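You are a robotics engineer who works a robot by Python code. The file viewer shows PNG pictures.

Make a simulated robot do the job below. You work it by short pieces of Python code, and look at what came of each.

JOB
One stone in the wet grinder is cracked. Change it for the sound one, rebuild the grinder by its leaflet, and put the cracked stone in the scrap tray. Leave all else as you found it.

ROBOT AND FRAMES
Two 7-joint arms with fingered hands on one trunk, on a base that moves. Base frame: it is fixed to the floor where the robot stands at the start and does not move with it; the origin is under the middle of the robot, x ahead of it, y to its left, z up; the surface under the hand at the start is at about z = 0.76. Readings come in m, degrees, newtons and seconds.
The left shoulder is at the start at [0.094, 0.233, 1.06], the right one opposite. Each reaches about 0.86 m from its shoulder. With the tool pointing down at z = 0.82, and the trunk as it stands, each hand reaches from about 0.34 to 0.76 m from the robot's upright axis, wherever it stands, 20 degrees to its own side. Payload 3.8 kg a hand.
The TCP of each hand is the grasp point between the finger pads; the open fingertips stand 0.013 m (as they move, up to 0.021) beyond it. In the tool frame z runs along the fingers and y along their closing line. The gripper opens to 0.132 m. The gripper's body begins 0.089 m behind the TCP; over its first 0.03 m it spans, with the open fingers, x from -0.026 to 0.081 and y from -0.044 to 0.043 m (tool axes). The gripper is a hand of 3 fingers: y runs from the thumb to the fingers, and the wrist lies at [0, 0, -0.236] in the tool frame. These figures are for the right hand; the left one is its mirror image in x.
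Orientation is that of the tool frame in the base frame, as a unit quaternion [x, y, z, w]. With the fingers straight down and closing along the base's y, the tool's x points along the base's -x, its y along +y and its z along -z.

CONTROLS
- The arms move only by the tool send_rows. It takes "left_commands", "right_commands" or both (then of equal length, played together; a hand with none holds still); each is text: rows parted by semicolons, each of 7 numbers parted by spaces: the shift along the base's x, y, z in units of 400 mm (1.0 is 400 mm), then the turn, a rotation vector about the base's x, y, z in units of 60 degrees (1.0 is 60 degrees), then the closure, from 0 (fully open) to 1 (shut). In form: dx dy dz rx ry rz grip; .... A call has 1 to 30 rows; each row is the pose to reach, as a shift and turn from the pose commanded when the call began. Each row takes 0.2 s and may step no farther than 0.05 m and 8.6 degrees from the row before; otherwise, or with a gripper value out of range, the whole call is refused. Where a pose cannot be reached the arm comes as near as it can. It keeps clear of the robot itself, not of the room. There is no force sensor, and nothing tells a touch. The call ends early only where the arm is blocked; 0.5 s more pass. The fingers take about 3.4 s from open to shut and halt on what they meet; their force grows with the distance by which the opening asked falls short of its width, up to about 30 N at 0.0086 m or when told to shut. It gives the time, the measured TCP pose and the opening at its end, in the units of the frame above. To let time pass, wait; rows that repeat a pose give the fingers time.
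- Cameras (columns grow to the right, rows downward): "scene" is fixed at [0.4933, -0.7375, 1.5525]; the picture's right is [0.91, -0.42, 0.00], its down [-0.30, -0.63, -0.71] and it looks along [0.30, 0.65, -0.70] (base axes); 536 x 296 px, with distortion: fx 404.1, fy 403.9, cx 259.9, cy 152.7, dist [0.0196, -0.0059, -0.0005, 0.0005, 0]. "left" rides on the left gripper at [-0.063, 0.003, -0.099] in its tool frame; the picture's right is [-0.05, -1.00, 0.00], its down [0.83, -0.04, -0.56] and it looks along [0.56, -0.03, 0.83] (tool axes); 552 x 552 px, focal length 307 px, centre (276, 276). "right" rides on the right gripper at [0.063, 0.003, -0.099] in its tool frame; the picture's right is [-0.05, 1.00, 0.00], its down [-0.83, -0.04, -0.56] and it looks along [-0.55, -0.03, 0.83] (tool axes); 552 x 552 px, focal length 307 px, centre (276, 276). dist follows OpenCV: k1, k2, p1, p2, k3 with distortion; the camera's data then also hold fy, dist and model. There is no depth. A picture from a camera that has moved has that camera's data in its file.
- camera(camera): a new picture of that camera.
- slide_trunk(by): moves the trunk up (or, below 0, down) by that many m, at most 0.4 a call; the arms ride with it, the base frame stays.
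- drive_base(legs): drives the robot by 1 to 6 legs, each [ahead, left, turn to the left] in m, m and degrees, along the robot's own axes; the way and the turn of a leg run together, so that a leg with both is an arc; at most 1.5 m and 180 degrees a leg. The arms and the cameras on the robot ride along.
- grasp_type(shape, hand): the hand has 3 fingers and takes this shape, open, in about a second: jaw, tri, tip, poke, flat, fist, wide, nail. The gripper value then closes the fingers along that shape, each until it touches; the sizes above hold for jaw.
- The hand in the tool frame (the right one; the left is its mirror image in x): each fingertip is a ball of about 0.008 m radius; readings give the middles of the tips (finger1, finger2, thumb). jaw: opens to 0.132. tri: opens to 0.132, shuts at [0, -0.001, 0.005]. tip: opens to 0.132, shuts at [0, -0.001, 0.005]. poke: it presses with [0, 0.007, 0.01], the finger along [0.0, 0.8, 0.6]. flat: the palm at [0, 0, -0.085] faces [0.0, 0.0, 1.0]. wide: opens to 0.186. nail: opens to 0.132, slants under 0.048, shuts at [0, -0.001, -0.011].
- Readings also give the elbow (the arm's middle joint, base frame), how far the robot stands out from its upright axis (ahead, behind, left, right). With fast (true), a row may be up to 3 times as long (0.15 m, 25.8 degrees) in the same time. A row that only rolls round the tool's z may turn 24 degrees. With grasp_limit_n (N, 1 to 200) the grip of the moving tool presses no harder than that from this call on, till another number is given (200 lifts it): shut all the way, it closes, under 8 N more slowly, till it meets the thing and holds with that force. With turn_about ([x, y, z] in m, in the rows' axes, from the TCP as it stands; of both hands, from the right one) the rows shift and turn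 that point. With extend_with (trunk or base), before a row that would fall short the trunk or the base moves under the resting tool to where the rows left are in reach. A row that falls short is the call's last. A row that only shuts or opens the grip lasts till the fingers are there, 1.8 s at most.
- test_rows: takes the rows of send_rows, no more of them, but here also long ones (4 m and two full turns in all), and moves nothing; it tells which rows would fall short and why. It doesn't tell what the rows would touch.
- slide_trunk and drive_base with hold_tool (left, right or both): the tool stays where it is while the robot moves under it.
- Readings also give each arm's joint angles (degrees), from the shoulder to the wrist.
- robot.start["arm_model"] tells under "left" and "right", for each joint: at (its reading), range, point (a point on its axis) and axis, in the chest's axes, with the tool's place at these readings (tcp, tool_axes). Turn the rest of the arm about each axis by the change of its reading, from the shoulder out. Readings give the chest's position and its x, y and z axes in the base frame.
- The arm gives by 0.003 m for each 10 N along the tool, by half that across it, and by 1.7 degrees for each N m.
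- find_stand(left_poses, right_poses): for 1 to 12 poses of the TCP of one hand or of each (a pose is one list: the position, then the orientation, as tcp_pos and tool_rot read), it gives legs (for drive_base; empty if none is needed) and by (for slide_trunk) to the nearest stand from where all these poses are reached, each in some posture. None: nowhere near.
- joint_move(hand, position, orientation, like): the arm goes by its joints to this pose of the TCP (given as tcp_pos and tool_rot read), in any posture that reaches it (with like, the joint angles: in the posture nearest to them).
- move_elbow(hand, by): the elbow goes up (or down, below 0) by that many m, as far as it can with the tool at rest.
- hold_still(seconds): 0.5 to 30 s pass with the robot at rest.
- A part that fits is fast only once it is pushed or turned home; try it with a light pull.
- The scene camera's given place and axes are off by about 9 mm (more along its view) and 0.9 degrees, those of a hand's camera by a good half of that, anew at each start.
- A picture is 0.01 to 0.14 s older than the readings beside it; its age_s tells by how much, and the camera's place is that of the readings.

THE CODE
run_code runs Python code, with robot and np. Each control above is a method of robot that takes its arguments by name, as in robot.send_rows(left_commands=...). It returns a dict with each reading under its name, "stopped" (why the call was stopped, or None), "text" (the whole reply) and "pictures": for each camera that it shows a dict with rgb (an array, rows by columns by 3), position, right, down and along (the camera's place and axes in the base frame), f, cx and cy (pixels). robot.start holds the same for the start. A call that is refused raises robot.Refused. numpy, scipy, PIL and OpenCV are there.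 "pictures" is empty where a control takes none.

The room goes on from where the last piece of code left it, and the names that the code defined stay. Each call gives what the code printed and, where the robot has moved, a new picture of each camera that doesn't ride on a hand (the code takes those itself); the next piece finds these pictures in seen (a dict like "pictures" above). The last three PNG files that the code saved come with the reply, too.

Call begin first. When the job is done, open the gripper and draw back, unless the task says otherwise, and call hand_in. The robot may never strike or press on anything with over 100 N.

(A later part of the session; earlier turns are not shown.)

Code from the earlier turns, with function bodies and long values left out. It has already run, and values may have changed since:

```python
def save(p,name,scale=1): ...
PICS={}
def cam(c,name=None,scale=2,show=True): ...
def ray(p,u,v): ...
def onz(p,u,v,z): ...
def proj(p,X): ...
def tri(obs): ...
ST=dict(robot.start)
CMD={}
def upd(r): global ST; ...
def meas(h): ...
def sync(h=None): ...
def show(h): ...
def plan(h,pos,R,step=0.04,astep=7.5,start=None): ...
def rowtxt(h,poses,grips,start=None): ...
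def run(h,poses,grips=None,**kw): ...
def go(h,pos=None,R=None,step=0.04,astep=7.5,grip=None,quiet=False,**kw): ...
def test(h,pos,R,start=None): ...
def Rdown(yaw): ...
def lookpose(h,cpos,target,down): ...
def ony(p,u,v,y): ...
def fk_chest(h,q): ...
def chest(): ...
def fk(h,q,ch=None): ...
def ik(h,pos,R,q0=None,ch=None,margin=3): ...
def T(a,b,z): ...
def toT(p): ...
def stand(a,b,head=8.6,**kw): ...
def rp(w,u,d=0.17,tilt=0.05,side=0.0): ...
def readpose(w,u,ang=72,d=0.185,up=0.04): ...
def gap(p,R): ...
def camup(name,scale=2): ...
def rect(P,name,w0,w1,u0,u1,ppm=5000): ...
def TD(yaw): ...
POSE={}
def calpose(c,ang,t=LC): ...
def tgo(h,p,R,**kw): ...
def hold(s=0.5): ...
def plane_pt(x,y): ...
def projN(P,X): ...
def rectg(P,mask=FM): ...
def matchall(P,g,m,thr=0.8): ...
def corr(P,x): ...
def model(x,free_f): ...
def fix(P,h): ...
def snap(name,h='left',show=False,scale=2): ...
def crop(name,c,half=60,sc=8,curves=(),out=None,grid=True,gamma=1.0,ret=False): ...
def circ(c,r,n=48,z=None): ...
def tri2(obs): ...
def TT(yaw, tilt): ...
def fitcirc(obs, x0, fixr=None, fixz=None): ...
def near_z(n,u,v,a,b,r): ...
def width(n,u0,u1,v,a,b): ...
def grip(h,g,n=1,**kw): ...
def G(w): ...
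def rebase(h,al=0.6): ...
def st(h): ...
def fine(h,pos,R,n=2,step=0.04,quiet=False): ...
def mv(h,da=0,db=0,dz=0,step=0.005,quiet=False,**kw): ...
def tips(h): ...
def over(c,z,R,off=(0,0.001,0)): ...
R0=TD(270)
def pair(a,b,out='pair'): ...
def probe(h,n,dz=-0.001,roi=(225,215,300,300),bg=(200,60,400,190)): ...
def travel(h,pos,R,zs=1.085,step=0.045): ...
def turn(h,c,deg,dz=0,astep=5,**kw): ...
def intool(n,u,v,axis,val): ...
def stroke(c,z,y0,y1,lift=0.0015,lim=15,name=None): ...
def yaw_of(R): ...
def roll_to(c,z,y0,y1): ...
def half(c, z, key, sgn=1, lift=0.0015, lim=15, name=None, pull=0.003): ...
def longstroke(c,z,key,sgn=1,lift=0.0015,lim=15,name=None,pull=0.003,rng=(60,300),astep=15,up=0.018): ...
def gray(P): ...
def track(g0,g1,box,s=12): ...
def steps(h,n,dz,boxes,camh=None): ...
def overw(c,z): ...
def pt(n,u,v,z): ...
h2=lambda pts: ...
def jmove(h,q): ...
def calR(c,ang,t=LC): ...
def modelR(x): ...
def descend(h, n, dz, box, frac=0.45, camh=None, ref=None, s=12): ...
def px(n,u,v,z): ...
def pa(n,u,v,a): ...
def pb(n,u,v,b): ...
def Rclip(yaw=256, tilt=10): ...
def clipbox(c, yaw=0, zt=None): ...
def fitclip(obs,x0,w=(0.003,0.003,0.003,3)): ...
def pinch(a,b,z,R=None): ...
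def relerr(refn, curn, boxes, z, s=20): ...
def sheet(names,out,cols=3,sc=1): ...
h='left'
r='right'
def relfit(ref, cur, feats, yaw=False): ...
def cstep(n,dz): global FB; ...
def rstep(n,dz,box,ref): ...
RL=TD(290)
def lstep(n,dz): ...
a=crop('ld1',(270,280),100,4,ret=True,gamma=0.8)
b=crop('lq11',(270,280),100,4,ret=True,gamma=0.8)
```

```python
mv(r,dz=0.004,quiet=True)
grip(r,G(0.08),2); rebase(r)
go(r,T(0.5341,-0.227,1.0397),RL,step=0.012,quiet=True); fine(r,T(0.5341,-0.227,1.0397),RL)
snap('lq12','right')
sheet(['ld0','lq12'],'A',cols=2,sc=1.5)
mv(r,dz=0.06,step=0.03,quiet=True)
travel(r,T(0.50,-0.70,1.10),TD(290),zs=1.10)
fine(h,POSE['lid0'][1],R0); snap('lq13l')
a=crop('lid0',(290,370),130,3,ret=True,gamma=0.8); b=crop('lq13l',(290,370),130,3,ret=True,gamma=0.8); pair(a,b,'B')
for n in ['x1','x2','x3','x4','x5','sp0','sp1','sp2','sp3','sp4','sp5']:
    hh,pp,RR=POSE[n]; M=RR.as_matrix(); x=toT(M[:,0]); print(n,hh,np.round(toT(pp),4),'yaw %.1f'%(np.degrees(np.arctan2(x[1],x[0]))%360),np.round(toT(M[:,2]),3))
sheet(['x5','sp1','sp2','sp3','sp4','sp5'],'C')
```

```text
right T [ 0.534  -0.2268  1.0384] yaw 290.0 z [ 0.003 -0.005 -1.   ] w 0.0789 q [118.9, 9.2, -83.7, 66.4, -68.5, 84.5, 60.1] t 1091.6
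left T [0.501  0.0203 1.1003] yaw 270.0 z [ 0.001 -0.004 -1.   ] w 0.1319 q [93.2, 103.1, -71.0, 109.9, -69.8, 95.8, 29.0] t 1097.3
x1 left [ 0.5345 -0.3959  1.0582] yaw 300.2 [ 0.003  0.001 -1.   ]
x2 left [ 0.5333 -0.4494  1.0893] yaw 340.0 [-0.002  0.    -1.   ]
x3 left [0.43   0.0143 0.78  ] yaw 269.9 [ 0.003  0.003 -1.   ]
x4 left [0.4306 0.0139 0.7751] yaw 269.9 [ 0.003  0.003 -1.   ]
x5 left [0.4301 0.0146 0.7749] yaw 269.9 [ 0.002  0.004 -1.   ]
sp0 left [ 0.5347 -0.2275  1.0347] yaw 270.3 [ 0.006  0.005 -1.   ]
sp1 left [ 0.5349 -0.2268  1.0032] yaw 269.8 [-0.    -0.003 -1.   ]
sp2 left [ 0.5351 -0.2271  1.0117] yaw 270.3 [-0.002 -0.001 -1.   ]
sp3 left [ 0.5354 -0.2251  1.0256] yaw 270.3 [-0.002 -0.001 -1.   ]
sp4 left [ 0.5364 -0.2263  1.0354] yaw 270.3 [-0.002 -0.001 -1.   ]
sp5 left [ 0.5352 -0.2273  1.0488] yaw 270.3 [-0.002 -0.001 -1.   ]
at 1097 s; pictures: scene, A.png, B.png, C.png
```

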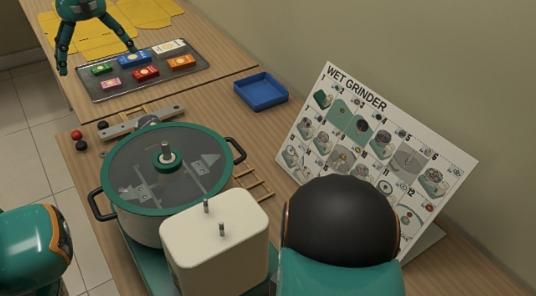

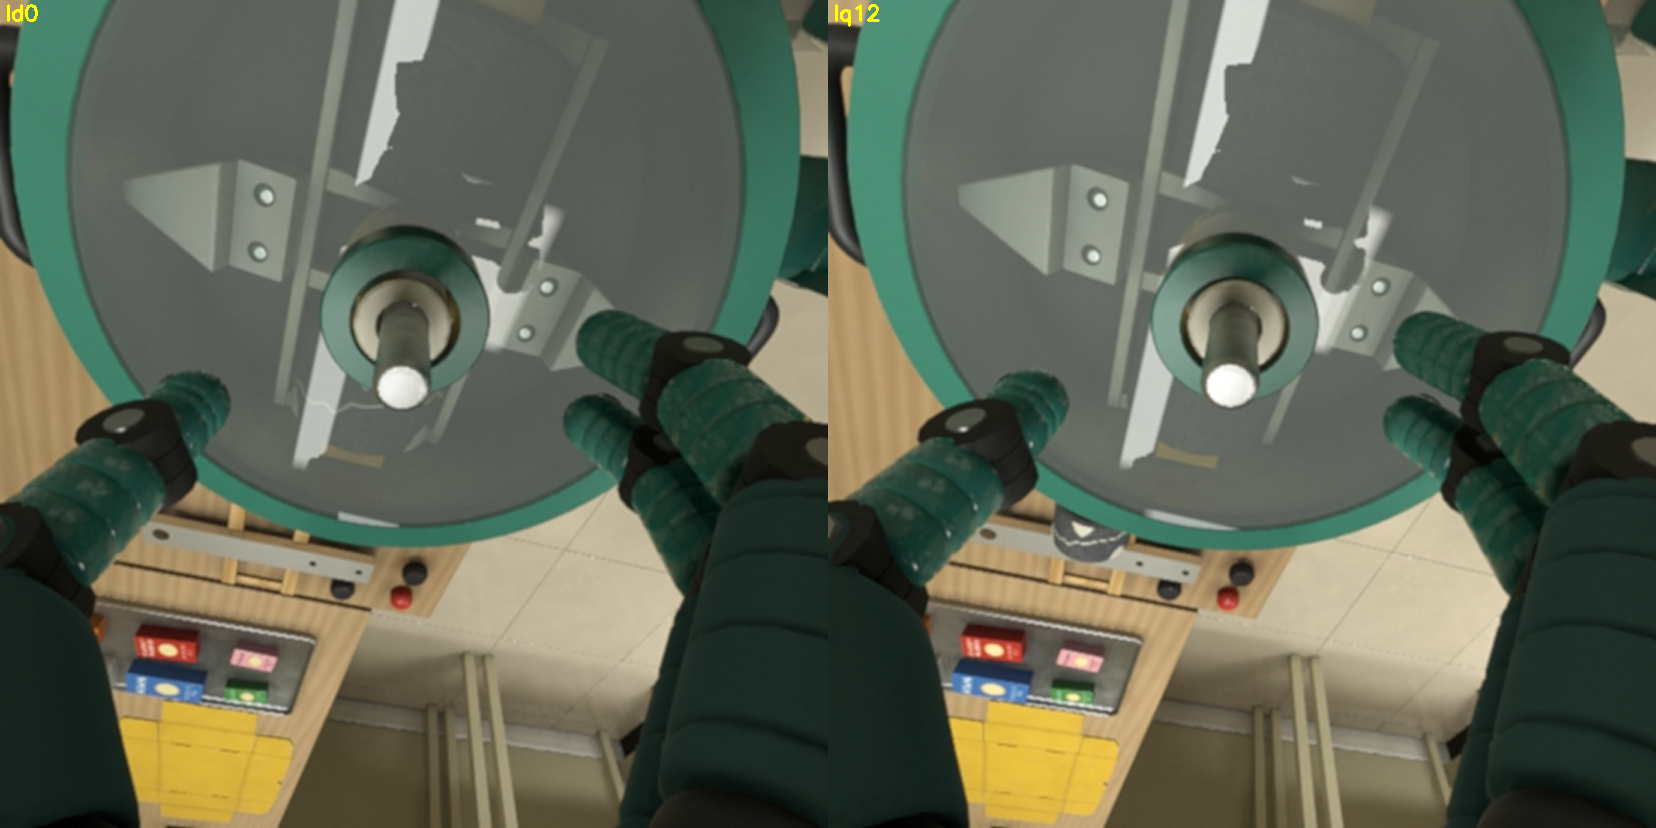

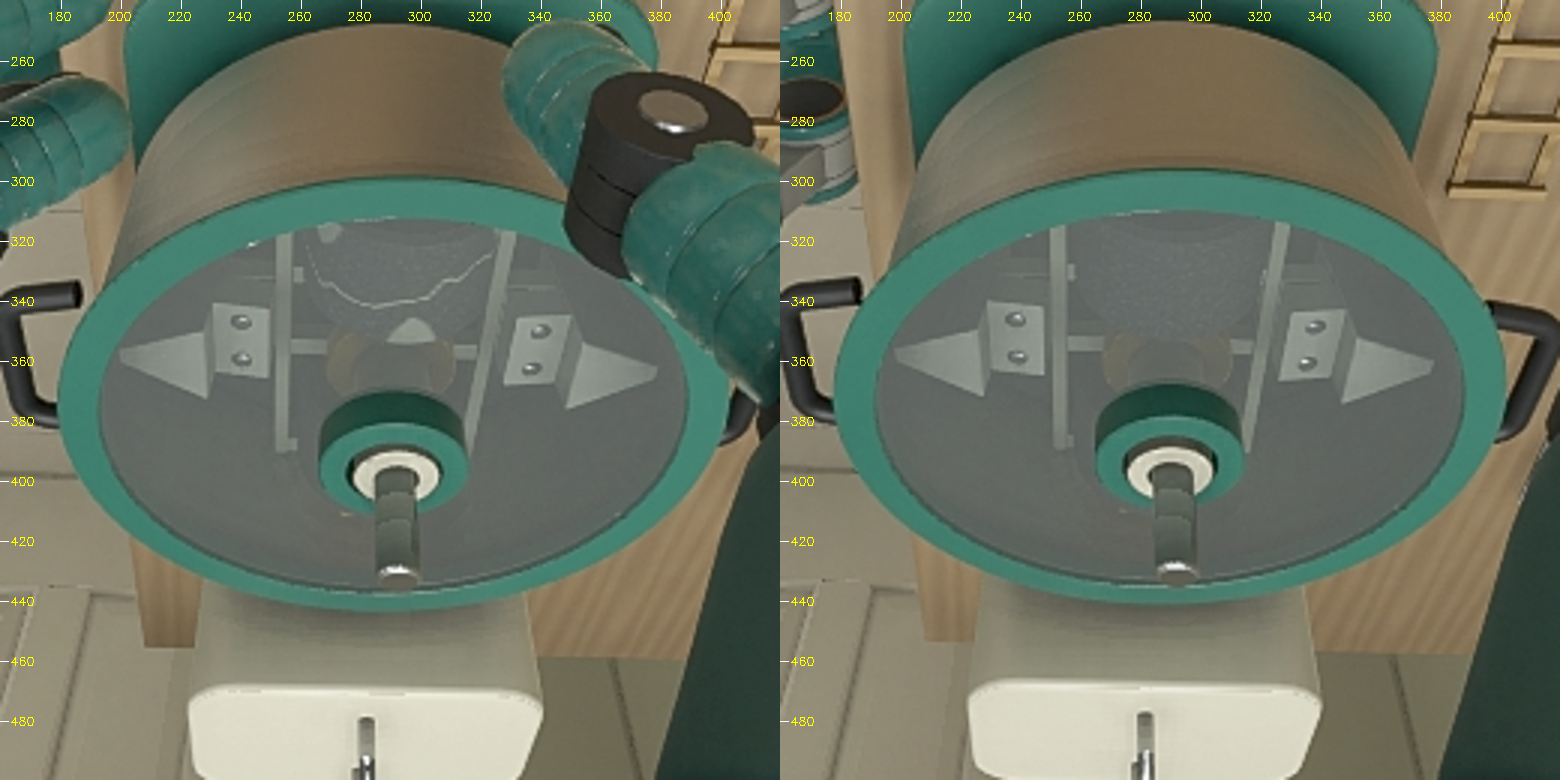

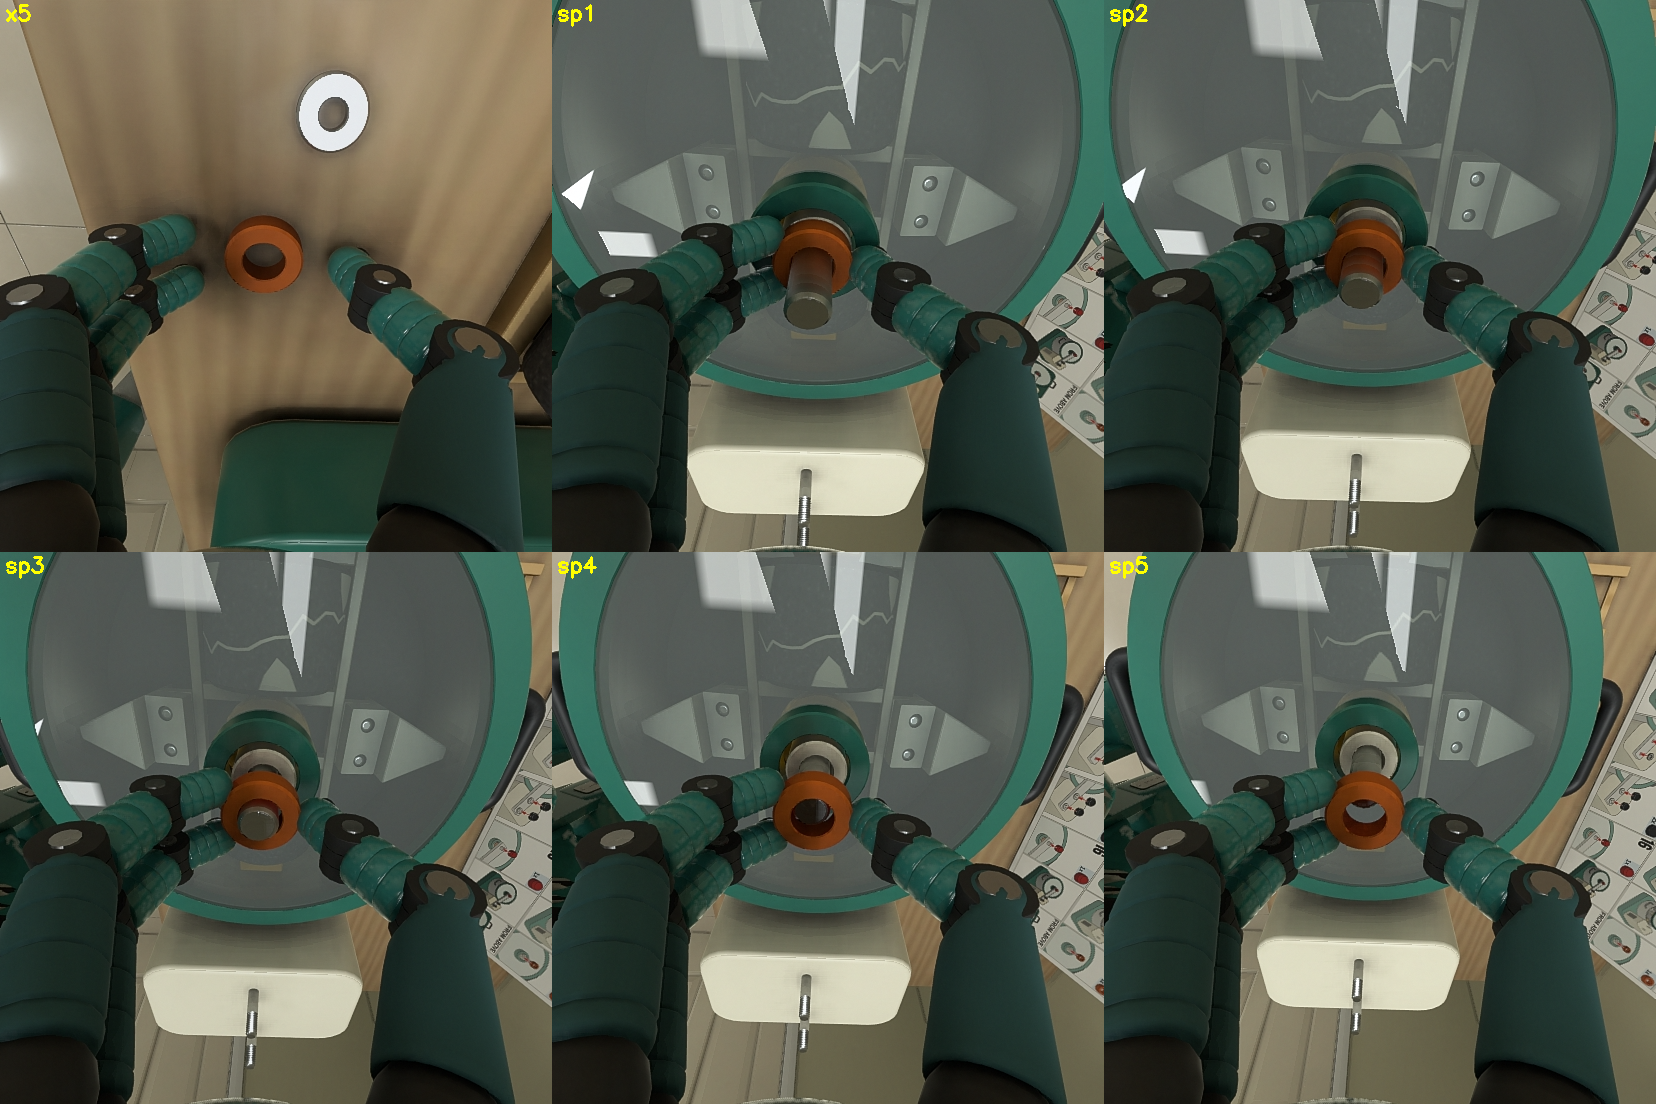

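```python
grip(h,G(0.05),1)
go(h,T(0.4305,0.0146,1.05),R0,quiet=True)
go(h,T(0.4305,0.0146,0.80),R0,quiet=True)
fine(h,T(0.4305,0.0146,0.79),R0)
snap('sq0')
fine(h,T(0.4305,0.0146,0.775),R0,step=0.005)
snap('sq1')
d,_=relerr('x5','sq1',[(222,212,306,296)],0.768)
a=crop('sp4',(262,256),60,7,ret=True); b=crop('sq1',(262,256),60,7,ret=True); pair(a,b,'A')
```

```text
left T [0.429  0.0161 0.7894] yaw 269.9 z [-0.    -0.003 -1.   ] w 0.0518 q [66.8, 95.2, -98.3, 120.9, -103.8, 48.6, 44.4] t 1104.0
left T [0.4292 0.0149 0.7754] yaw 269.9 z [-0.002 -0.004 -1.   ] w 0.0518 q [65.2, 93.2, -98.6, 119.5, -105.6, 47.3, 45.7] t 1106.0
  box [ 0.91 -2.95  0.98] [0.3276 1.1249]
shift mm [0.3276 1.1249] yaw 0 dz 0.5
at 1106 s; pictures: scene, A.png
```

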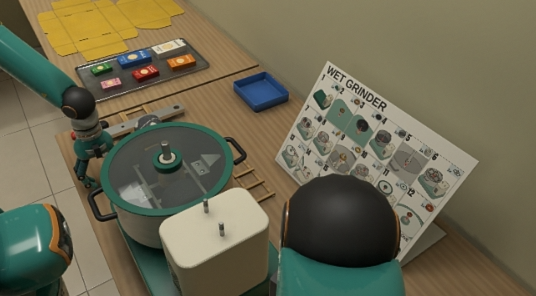

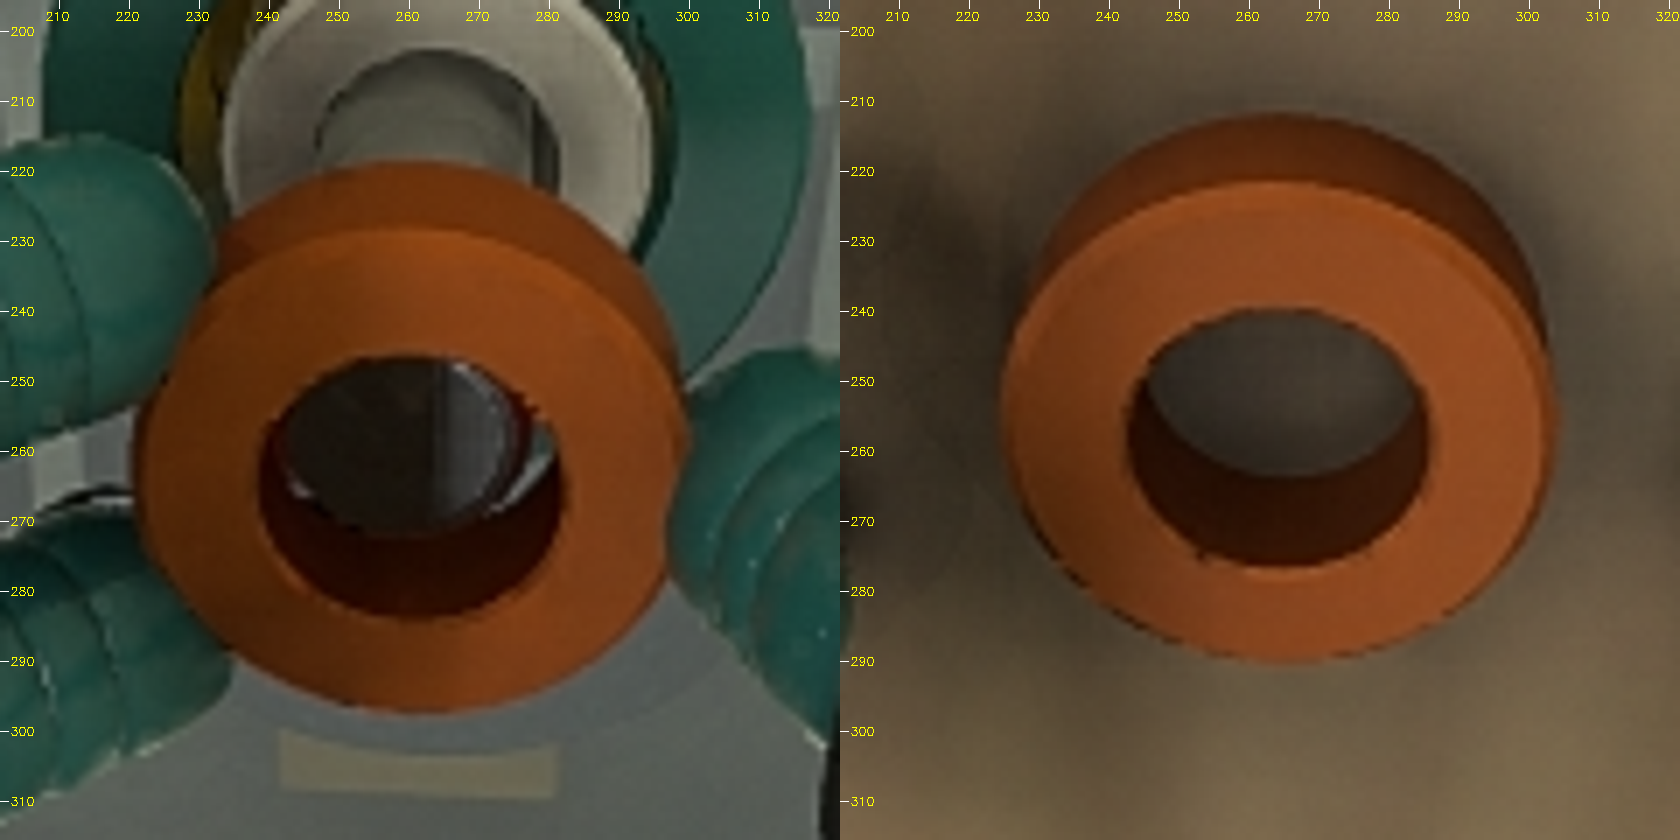

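```python
mv(h,da=0.0015,db=0.0025,dz=-0.001)
snap('sq2')
print(grip(h,1.0,2,grasp_limit_n=8)[0])
snap('sq3')
mv(h,dz=0.016,step=0.004)
snap('sq4')
a=crop('sp4',(262,256),40,7,ret=True); b=crop('sq2',(262,256),40,7,ret=True); c=crop('sq4',(262,256),40,7,ret=True); pair(np.hstack([a,b]),c,'A')
```

```text
left T [0.4312 0.0159 0.7743] yaw 269.9 z [-0.002 -0.004 -1.   ] w 0.0523 q [65.2, 93.1, -98.6, 118.9, -105.0, 47.2, 44.9] t 1106.5
0.0351
left T [0.4319 0.0159 0.7887] yaw 269.9 z [-0.    -0.003 -1.   ] w 0.0267 q [66.3, 95.0, -97.7, 120.5, -103.5, 48.8, 44.0] t 1108.7
at 1109 s; pictures: scene, A.png
```

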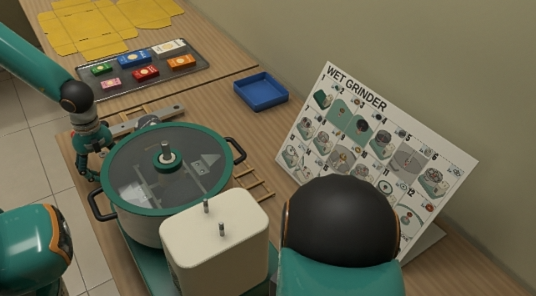

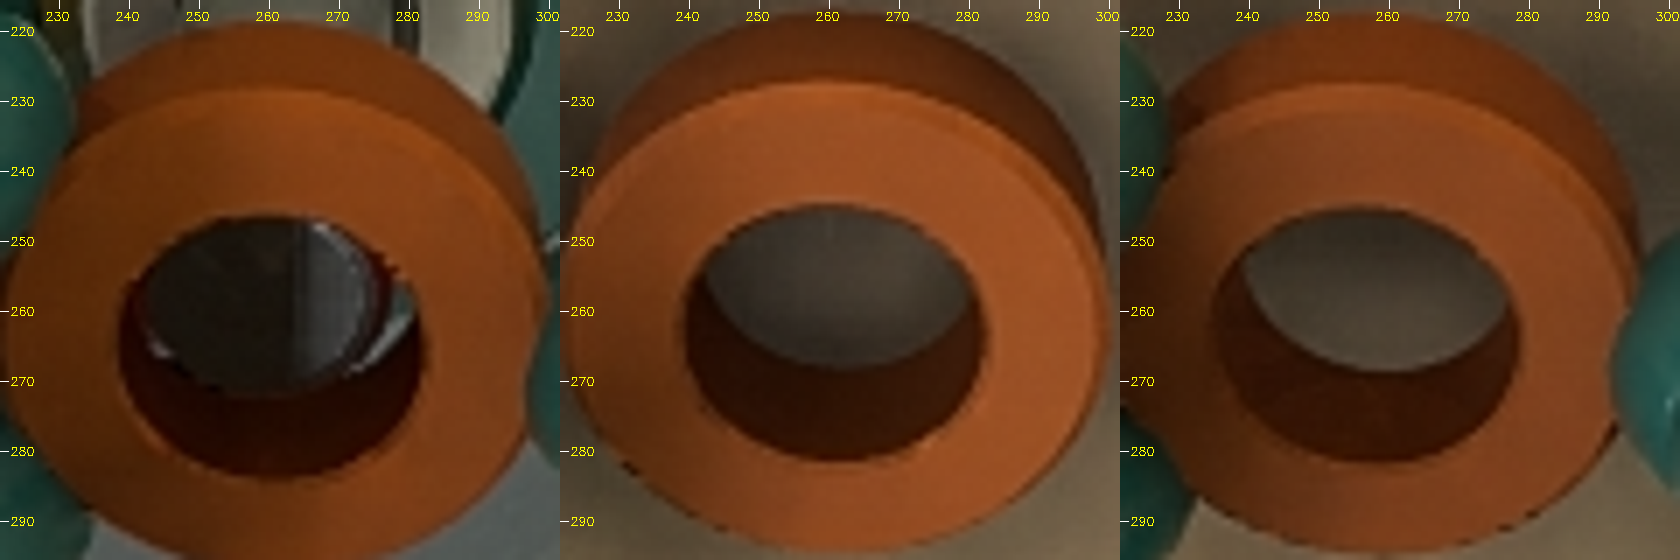

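```python
w,t=grip(h,1.0,1,grasp_limit_n=8); print(w,t)
snap('sq5')
a=crop('sq3',(262,256),70,6,ret=True,gamma=0.8); b=crop('sq5',(262,256),70,6,ret=True,gamma=0.8); pair(a,b,'A')
```

```text
0.0267 [[-0.0124  0.0222  0.0047]
 [ 0.012   0.0214  0.0053]
 [-0.0007 -0.0196  0.0028]]
at 1109 s; pictures: scene, A.png
```

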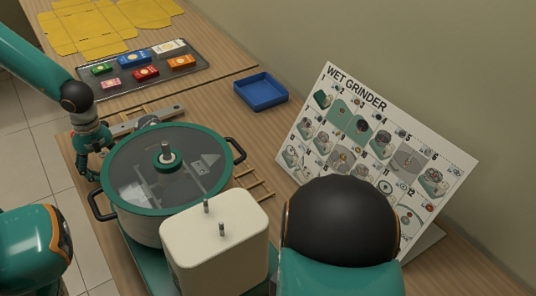

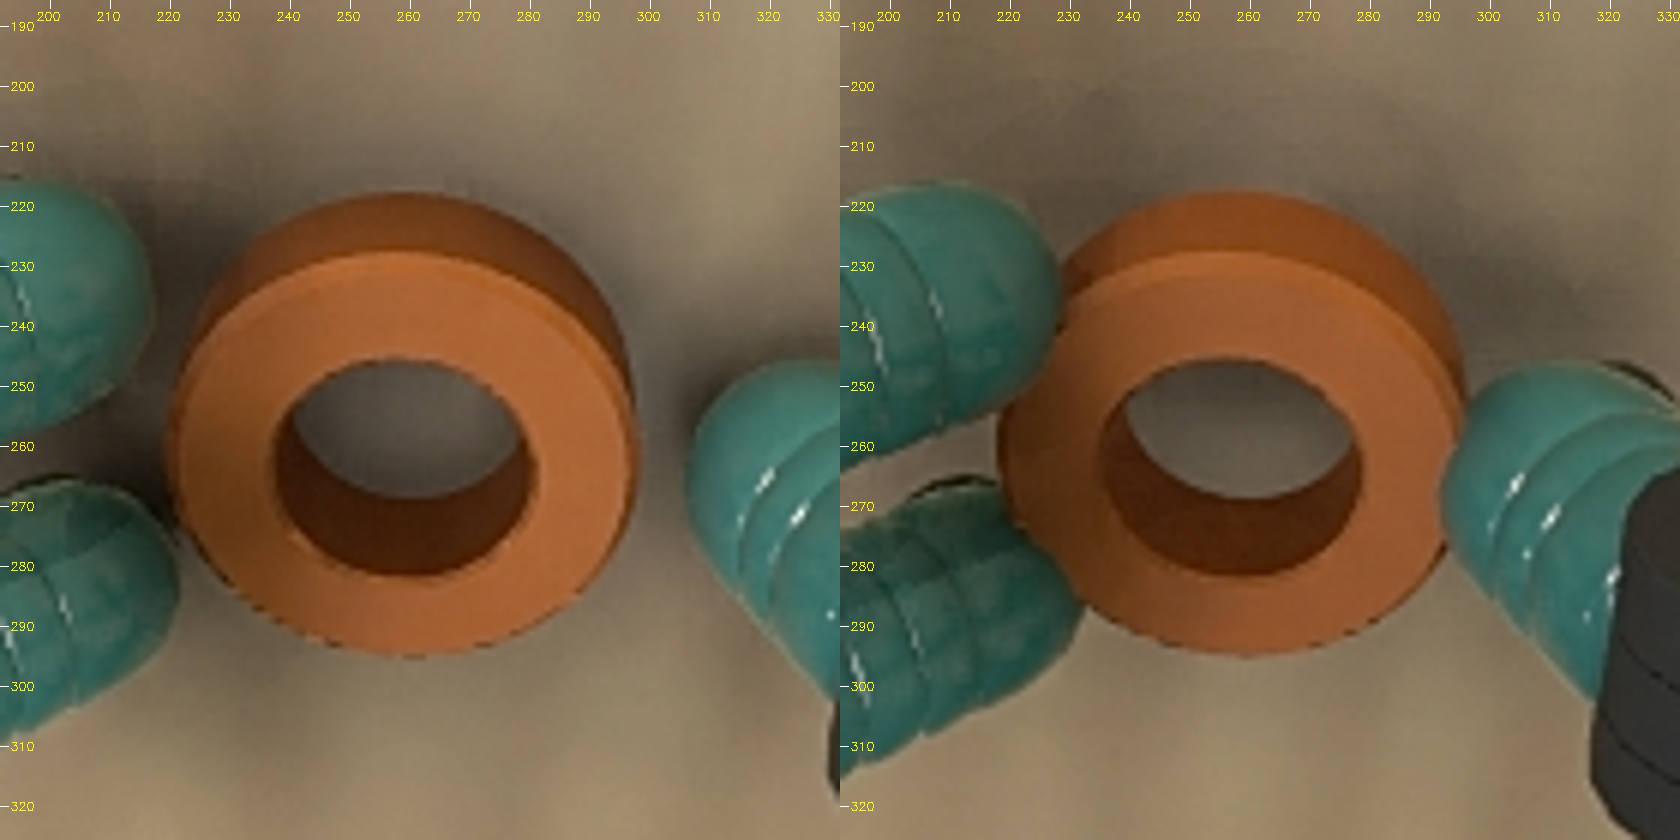

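```python
mv(h,dz=0.10,step=0.025,quiet=True)
go(h,T(0.43,0.0,1.06),R0,step=0.035,quiet=True)
snap('sq6'); t=track(gray(PICS['sq5']),gray(PICS['sq6']),(232,228,290,290),10); print(t)
if np.hypot(t[0],t[1])<2:
    go(h,T(0.5367,-0.2268,1.06),R0,step=0.03,quiet=True)
    fine(h,T(0.5367,-0.2268,1.0488),R0)
    snap('sq7')
    a=crop('sp5',(262,236),70,6,ret=True,gamma=0.7); b=crop('sq7',(262-4,236),70,6,ret=True,gamma=0.7); pair(a,b,'A')
```

```text
[ 0.16 -0.09  0.85]
left T [ 0.5373 -0.227   1.0493] yaw 269.9 z [ 0.  0. -1.] w 0.026 q [100.1, 66.5, -75.1, 114.2, -74.7, 88.9, 68.9] t 1115.8
at 1116 s; pictures: scene, A.png
```

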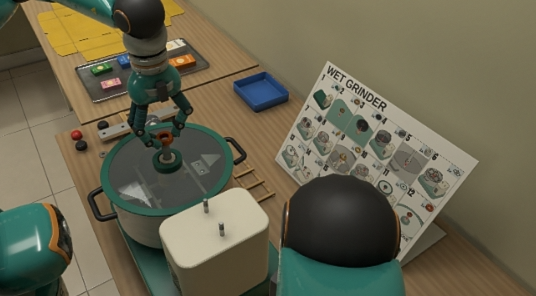

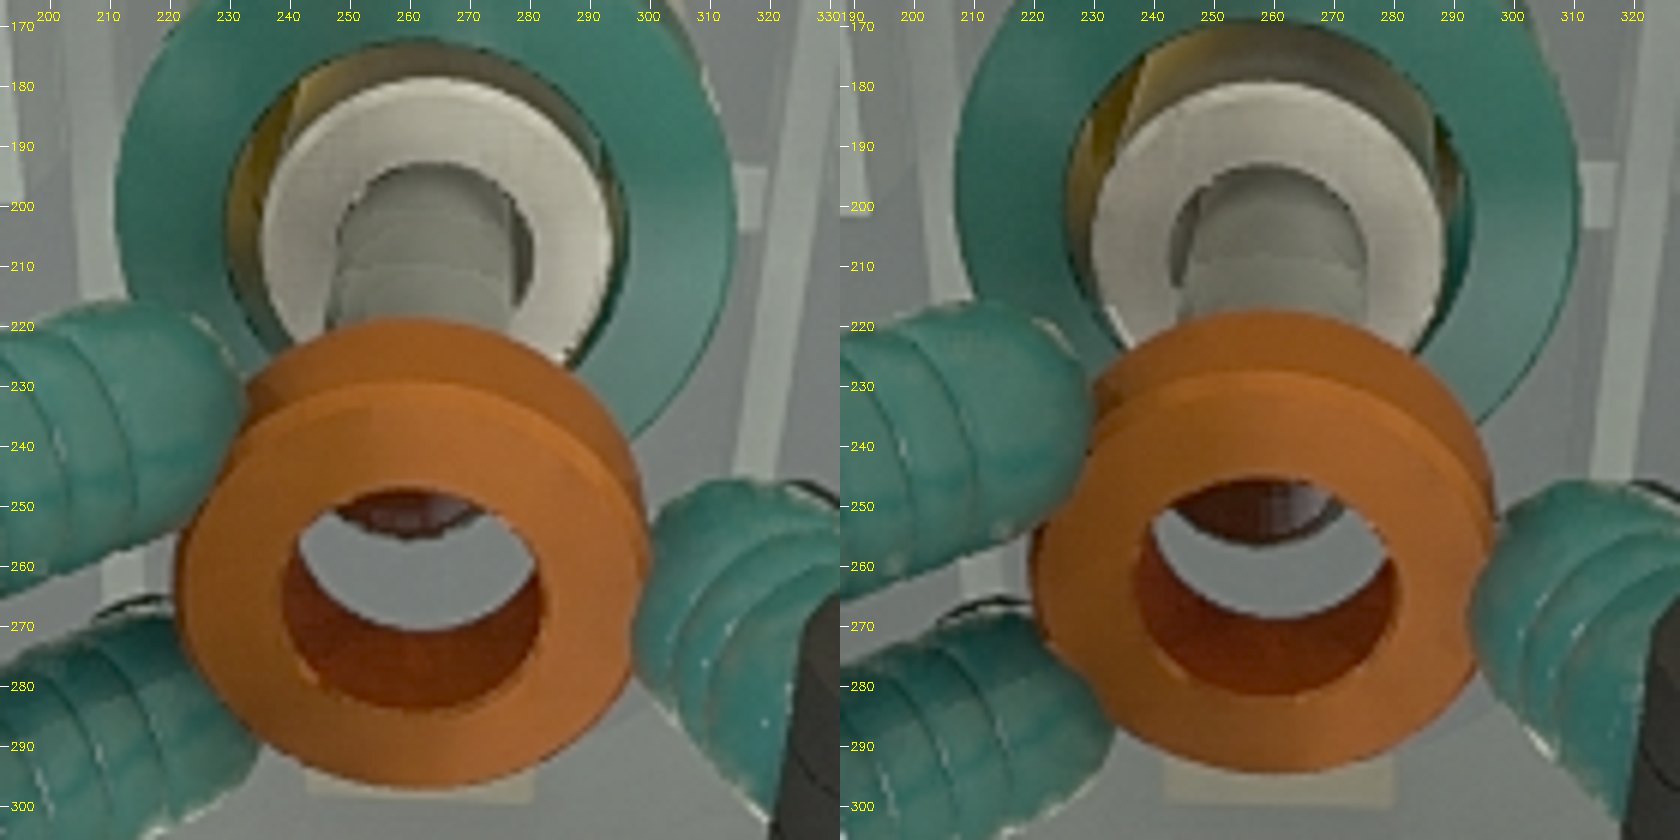

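```python
SB=(235,222,285,246)
ok=rstep(5,-0.0025,SB,'sq7')
snap('sq8')
a=crop('sp4',(262,256),50,8,ret=True,gamma=0.7); b=crop('sq8',(262-2,256),50,8,ret=True,gamma=0.7); pair(a,b,'A')
```

```text
cmd 1.0463 meas 1.0461 w 0.0260 part [0.82 0.16 0.89]
cmd 1.0438 meas 1.0428 w 0.0260 part [-0.45  0.09  0.83]
cmd 1.0413 meas 1.0419 w 0.0261 part [-0.96  0.46  0.8 ]
cmd 1.0388 meas 1.0369 w 0.0261 part [-0.74 -0.02  0.83]
cmd 1.0363 meas 1.0353 w 0.0261 part [-1.12  0.12  0.81]
at 1118 s; pictures: scene, A.png
```

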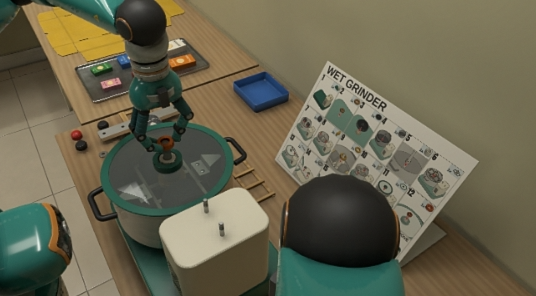

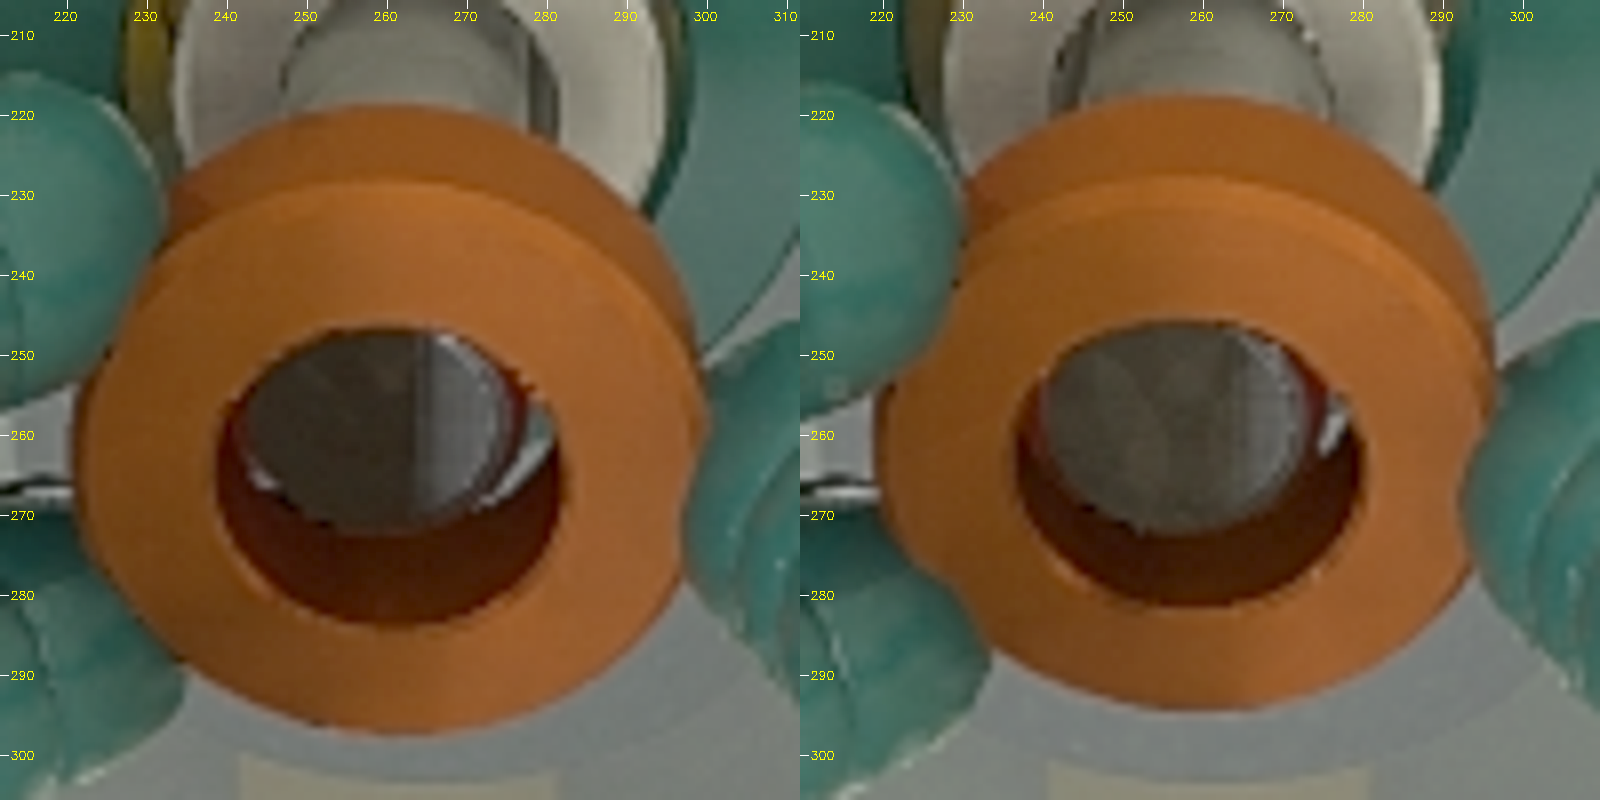

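```python
mv(h,da=-0.0006,quiet=True)
mv(h,dz=-0.012,step=0.003,quiet=True); snap('sq9')
mv(h,dz=-0.014,step=0.003); snap('sq10')
descend(h,7,-0.0015,(340,150,440,240),frac=0.4,s=8)
snap('sq11')
a=crop('sp1',(262,256),70,6,ret=True,gamma=0.7); b=crop('sq11',(262-2,256),70,6,ret=True,gamma=0.7); pair(a,b,'A')
a=crop('sp2',(262,256),70,6,ret=True,gamma=0.7); b=crop('sq10',(262-2,256),70,6,ret=True,gamma=0.7); pair(a,b,'B')
```

```text
left T [ 0.5374 -0.226   1.0098] yaw 270.5 z [-0.002 -0.001 -1.   ] w 0.026 q [97.4, 65.8, -78.2, 115.9, -78.7, 84.7, 70.3] t 1121.7
cmd 1.0088 meas 1.0087 w 0.0260 [0.13 0.68 0.97]
cmd 1.0073 meas 1.0059 w 0.0260 [1.26 1.45 0.96]
cmd 1.0058 meas 1.0060 w 0.0260 [0.26 0.8  0.97]
cmd 1.0043 meas 1.0050 w 0.0260 [0.22 0.82 0.97]
cmd 1.0028 meas 1.0045 w 0.0261 [0.07 0.07 0.99]
cmd 1.0013 meas 1.0029 w 0.0263 [0.12 0.1  0.99]
at 1124 s; pictures: scene, A.png, B.png
```

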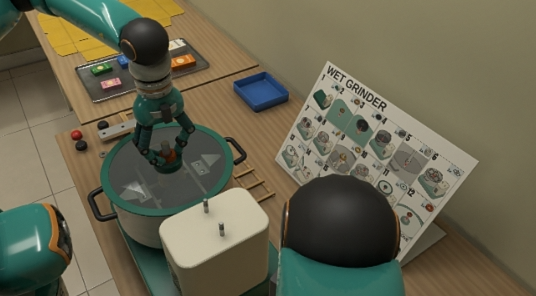

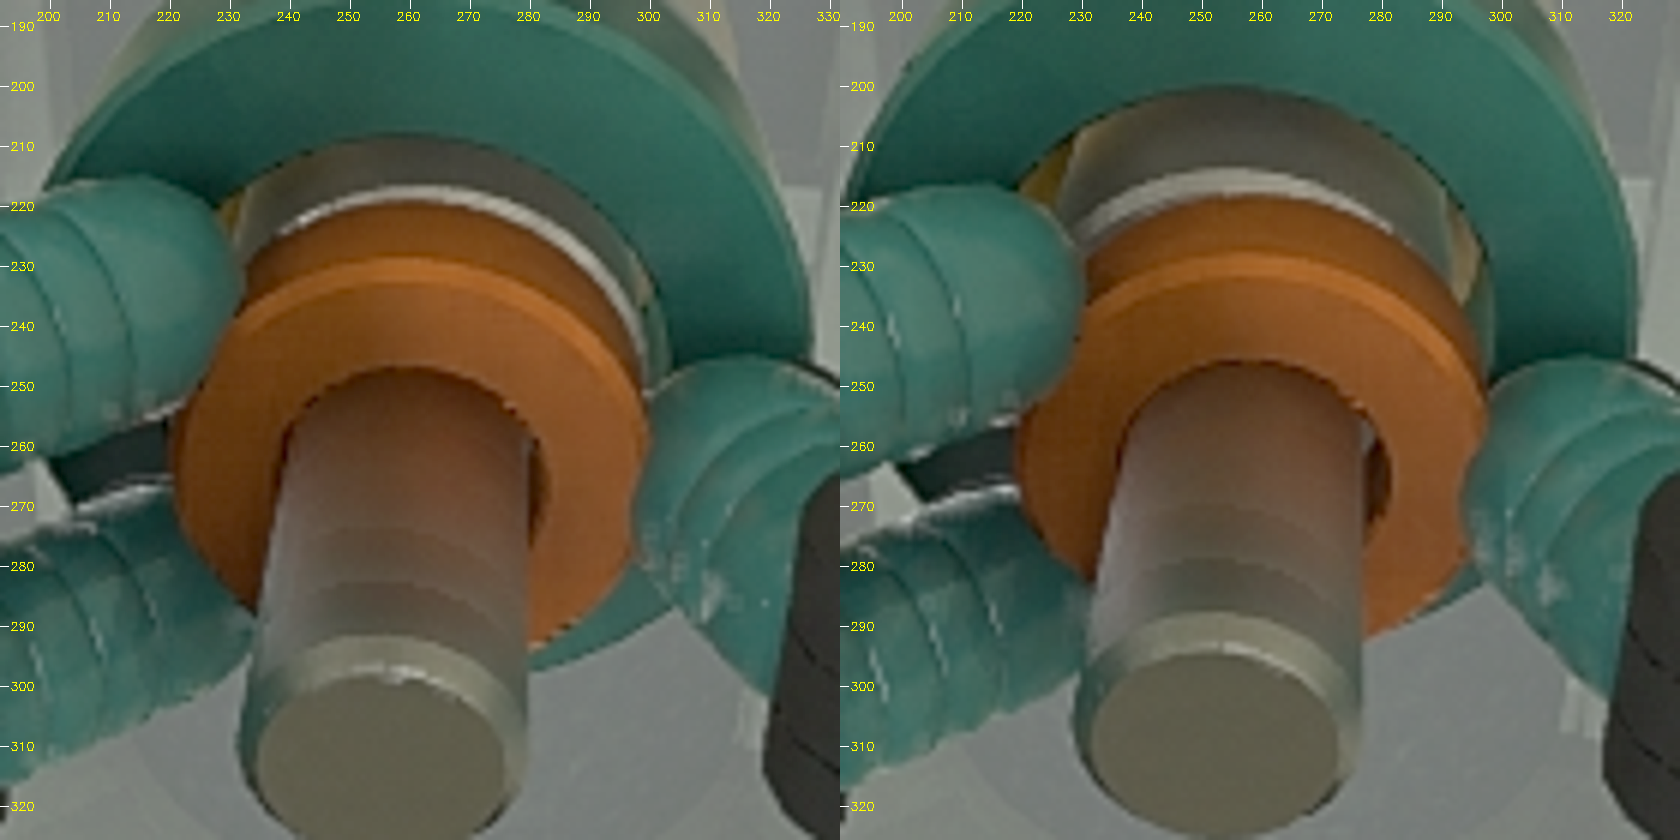

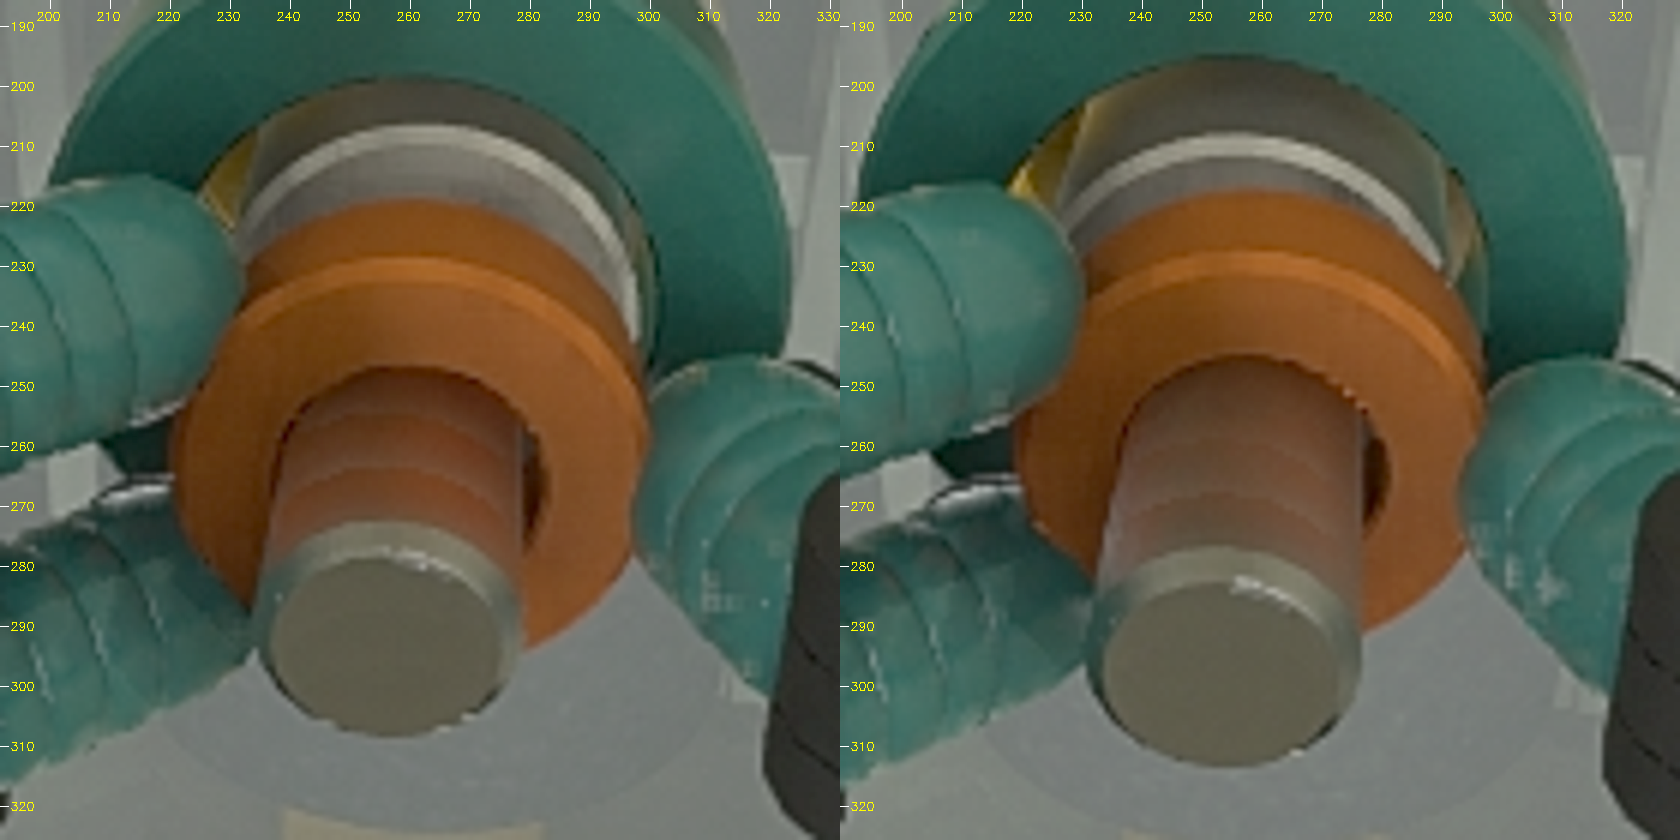

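```python
mv(h,dz=0.002,quiet=True)
print(grip(h,G(0.05),2)[0])
fine(h,POSE['sp0'][1],R0,step=0.01); snap('sq12')
a=crop('sp0',(262,236),70,6,ret=True,gamma=0.7); b=crop('sq12',(262,236),70,6,ret=True,gamma=0.7); pair(a,b,'A')
for n in ['bar0','bar1','bar2','bar3','bar4','bar5','bar6','bp0','bp1','op0','op1','ns0','ns1','ns2','ns3']:
    hh,pp,RR=POSE[n]; M=RR.as_matrix(); x=toT(M[:,0]); print(n,hh,np.round(toT(pp),4),'yaw %.1f'%(np.degrees(np.arctan2(x[1],x[0]))%360),np.round(toT(M[:,2]),3))
sheet(['bar1','bar2','bar4','bar6','bp0','bp1'],'B')
sheet(['op0','op1','ns0','ns1','ns2','ns3'],'C')
```

```text
0.0502
left T [ 0.5351 -0.2275  1.034 ] yaw 269.8 z [-0.001  0.002 -1.   ] w 0.0503 q [99.3, 66.5, -76.3, 115.3, -76.0, 87.3, 69.4] t 1128.4
bar0 left [ 0.5335 -0.2488  1.1015] yaw 270.3 [ 0.001 -0.004 -1.   ]
bar1 left [ 0.5327 -0.337   1.0164] yaw 269.9 [ 0.001 -0.01  -1.   ]
bar2 left [ 0.5327 -0.337   1.016 ] yaw 269.9 [ 0.001 -0.01  -1.   ]
bar3 left [ 0.5331 -0.3383  1.0241] yaw 269.9 [ 0.001 -0.01  -1.   ]
bar4 left [ 0.5323 -0.3373  1.032 ] yaw 269.9 [ 0.001 -0.01  -1.   ]
bar5 left [ 0.5315 -0.3384  1.0395] yaw 269.9 [ 0.001 -0.01  -1.   ]
bar6 left [ 0.5335 -0.338   1.0473] yaw 269.9 [ 0.001 -0.01  -1.   ]
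bp0 left [0.592  0.1748 0.8   ] yaw 180.1 [-0.002  0.    -1.   ]
bp1 left [0.5914 0.1741 0.7844] yaw 180.1 [-0.002 -0.002 -1.   ]
op0 left [0.5912 0.0919 0.8695] yaw 269.5 [ 0.003  0.003 -1.   ]
op1 left [0.5916 0.0902 0.8111] yaw 270.0 [-0.007 -0.001 -1.   ]
ns0 left [ 0.5889 -0.0058  0.8136] yaw 269.6 [ 0.001 -0.007 -1.   ]
ns1 left [ 0.5894 -0.0038  0.8126] yaw 269.6 [ 0.001 -0.007 -1.   ]
ns2 left [ 0.5889 -0.0041  0.8323] yaw 269.6 [ 0.001 -0.007 -1.   ]
ns3 left [ 0.5309 -0.1659  0.9877] yaw 272.4 [ 0.004 -0.004 -1.   ]
at 1128 s; pictures: scene, A.png, B.png, C.png
```

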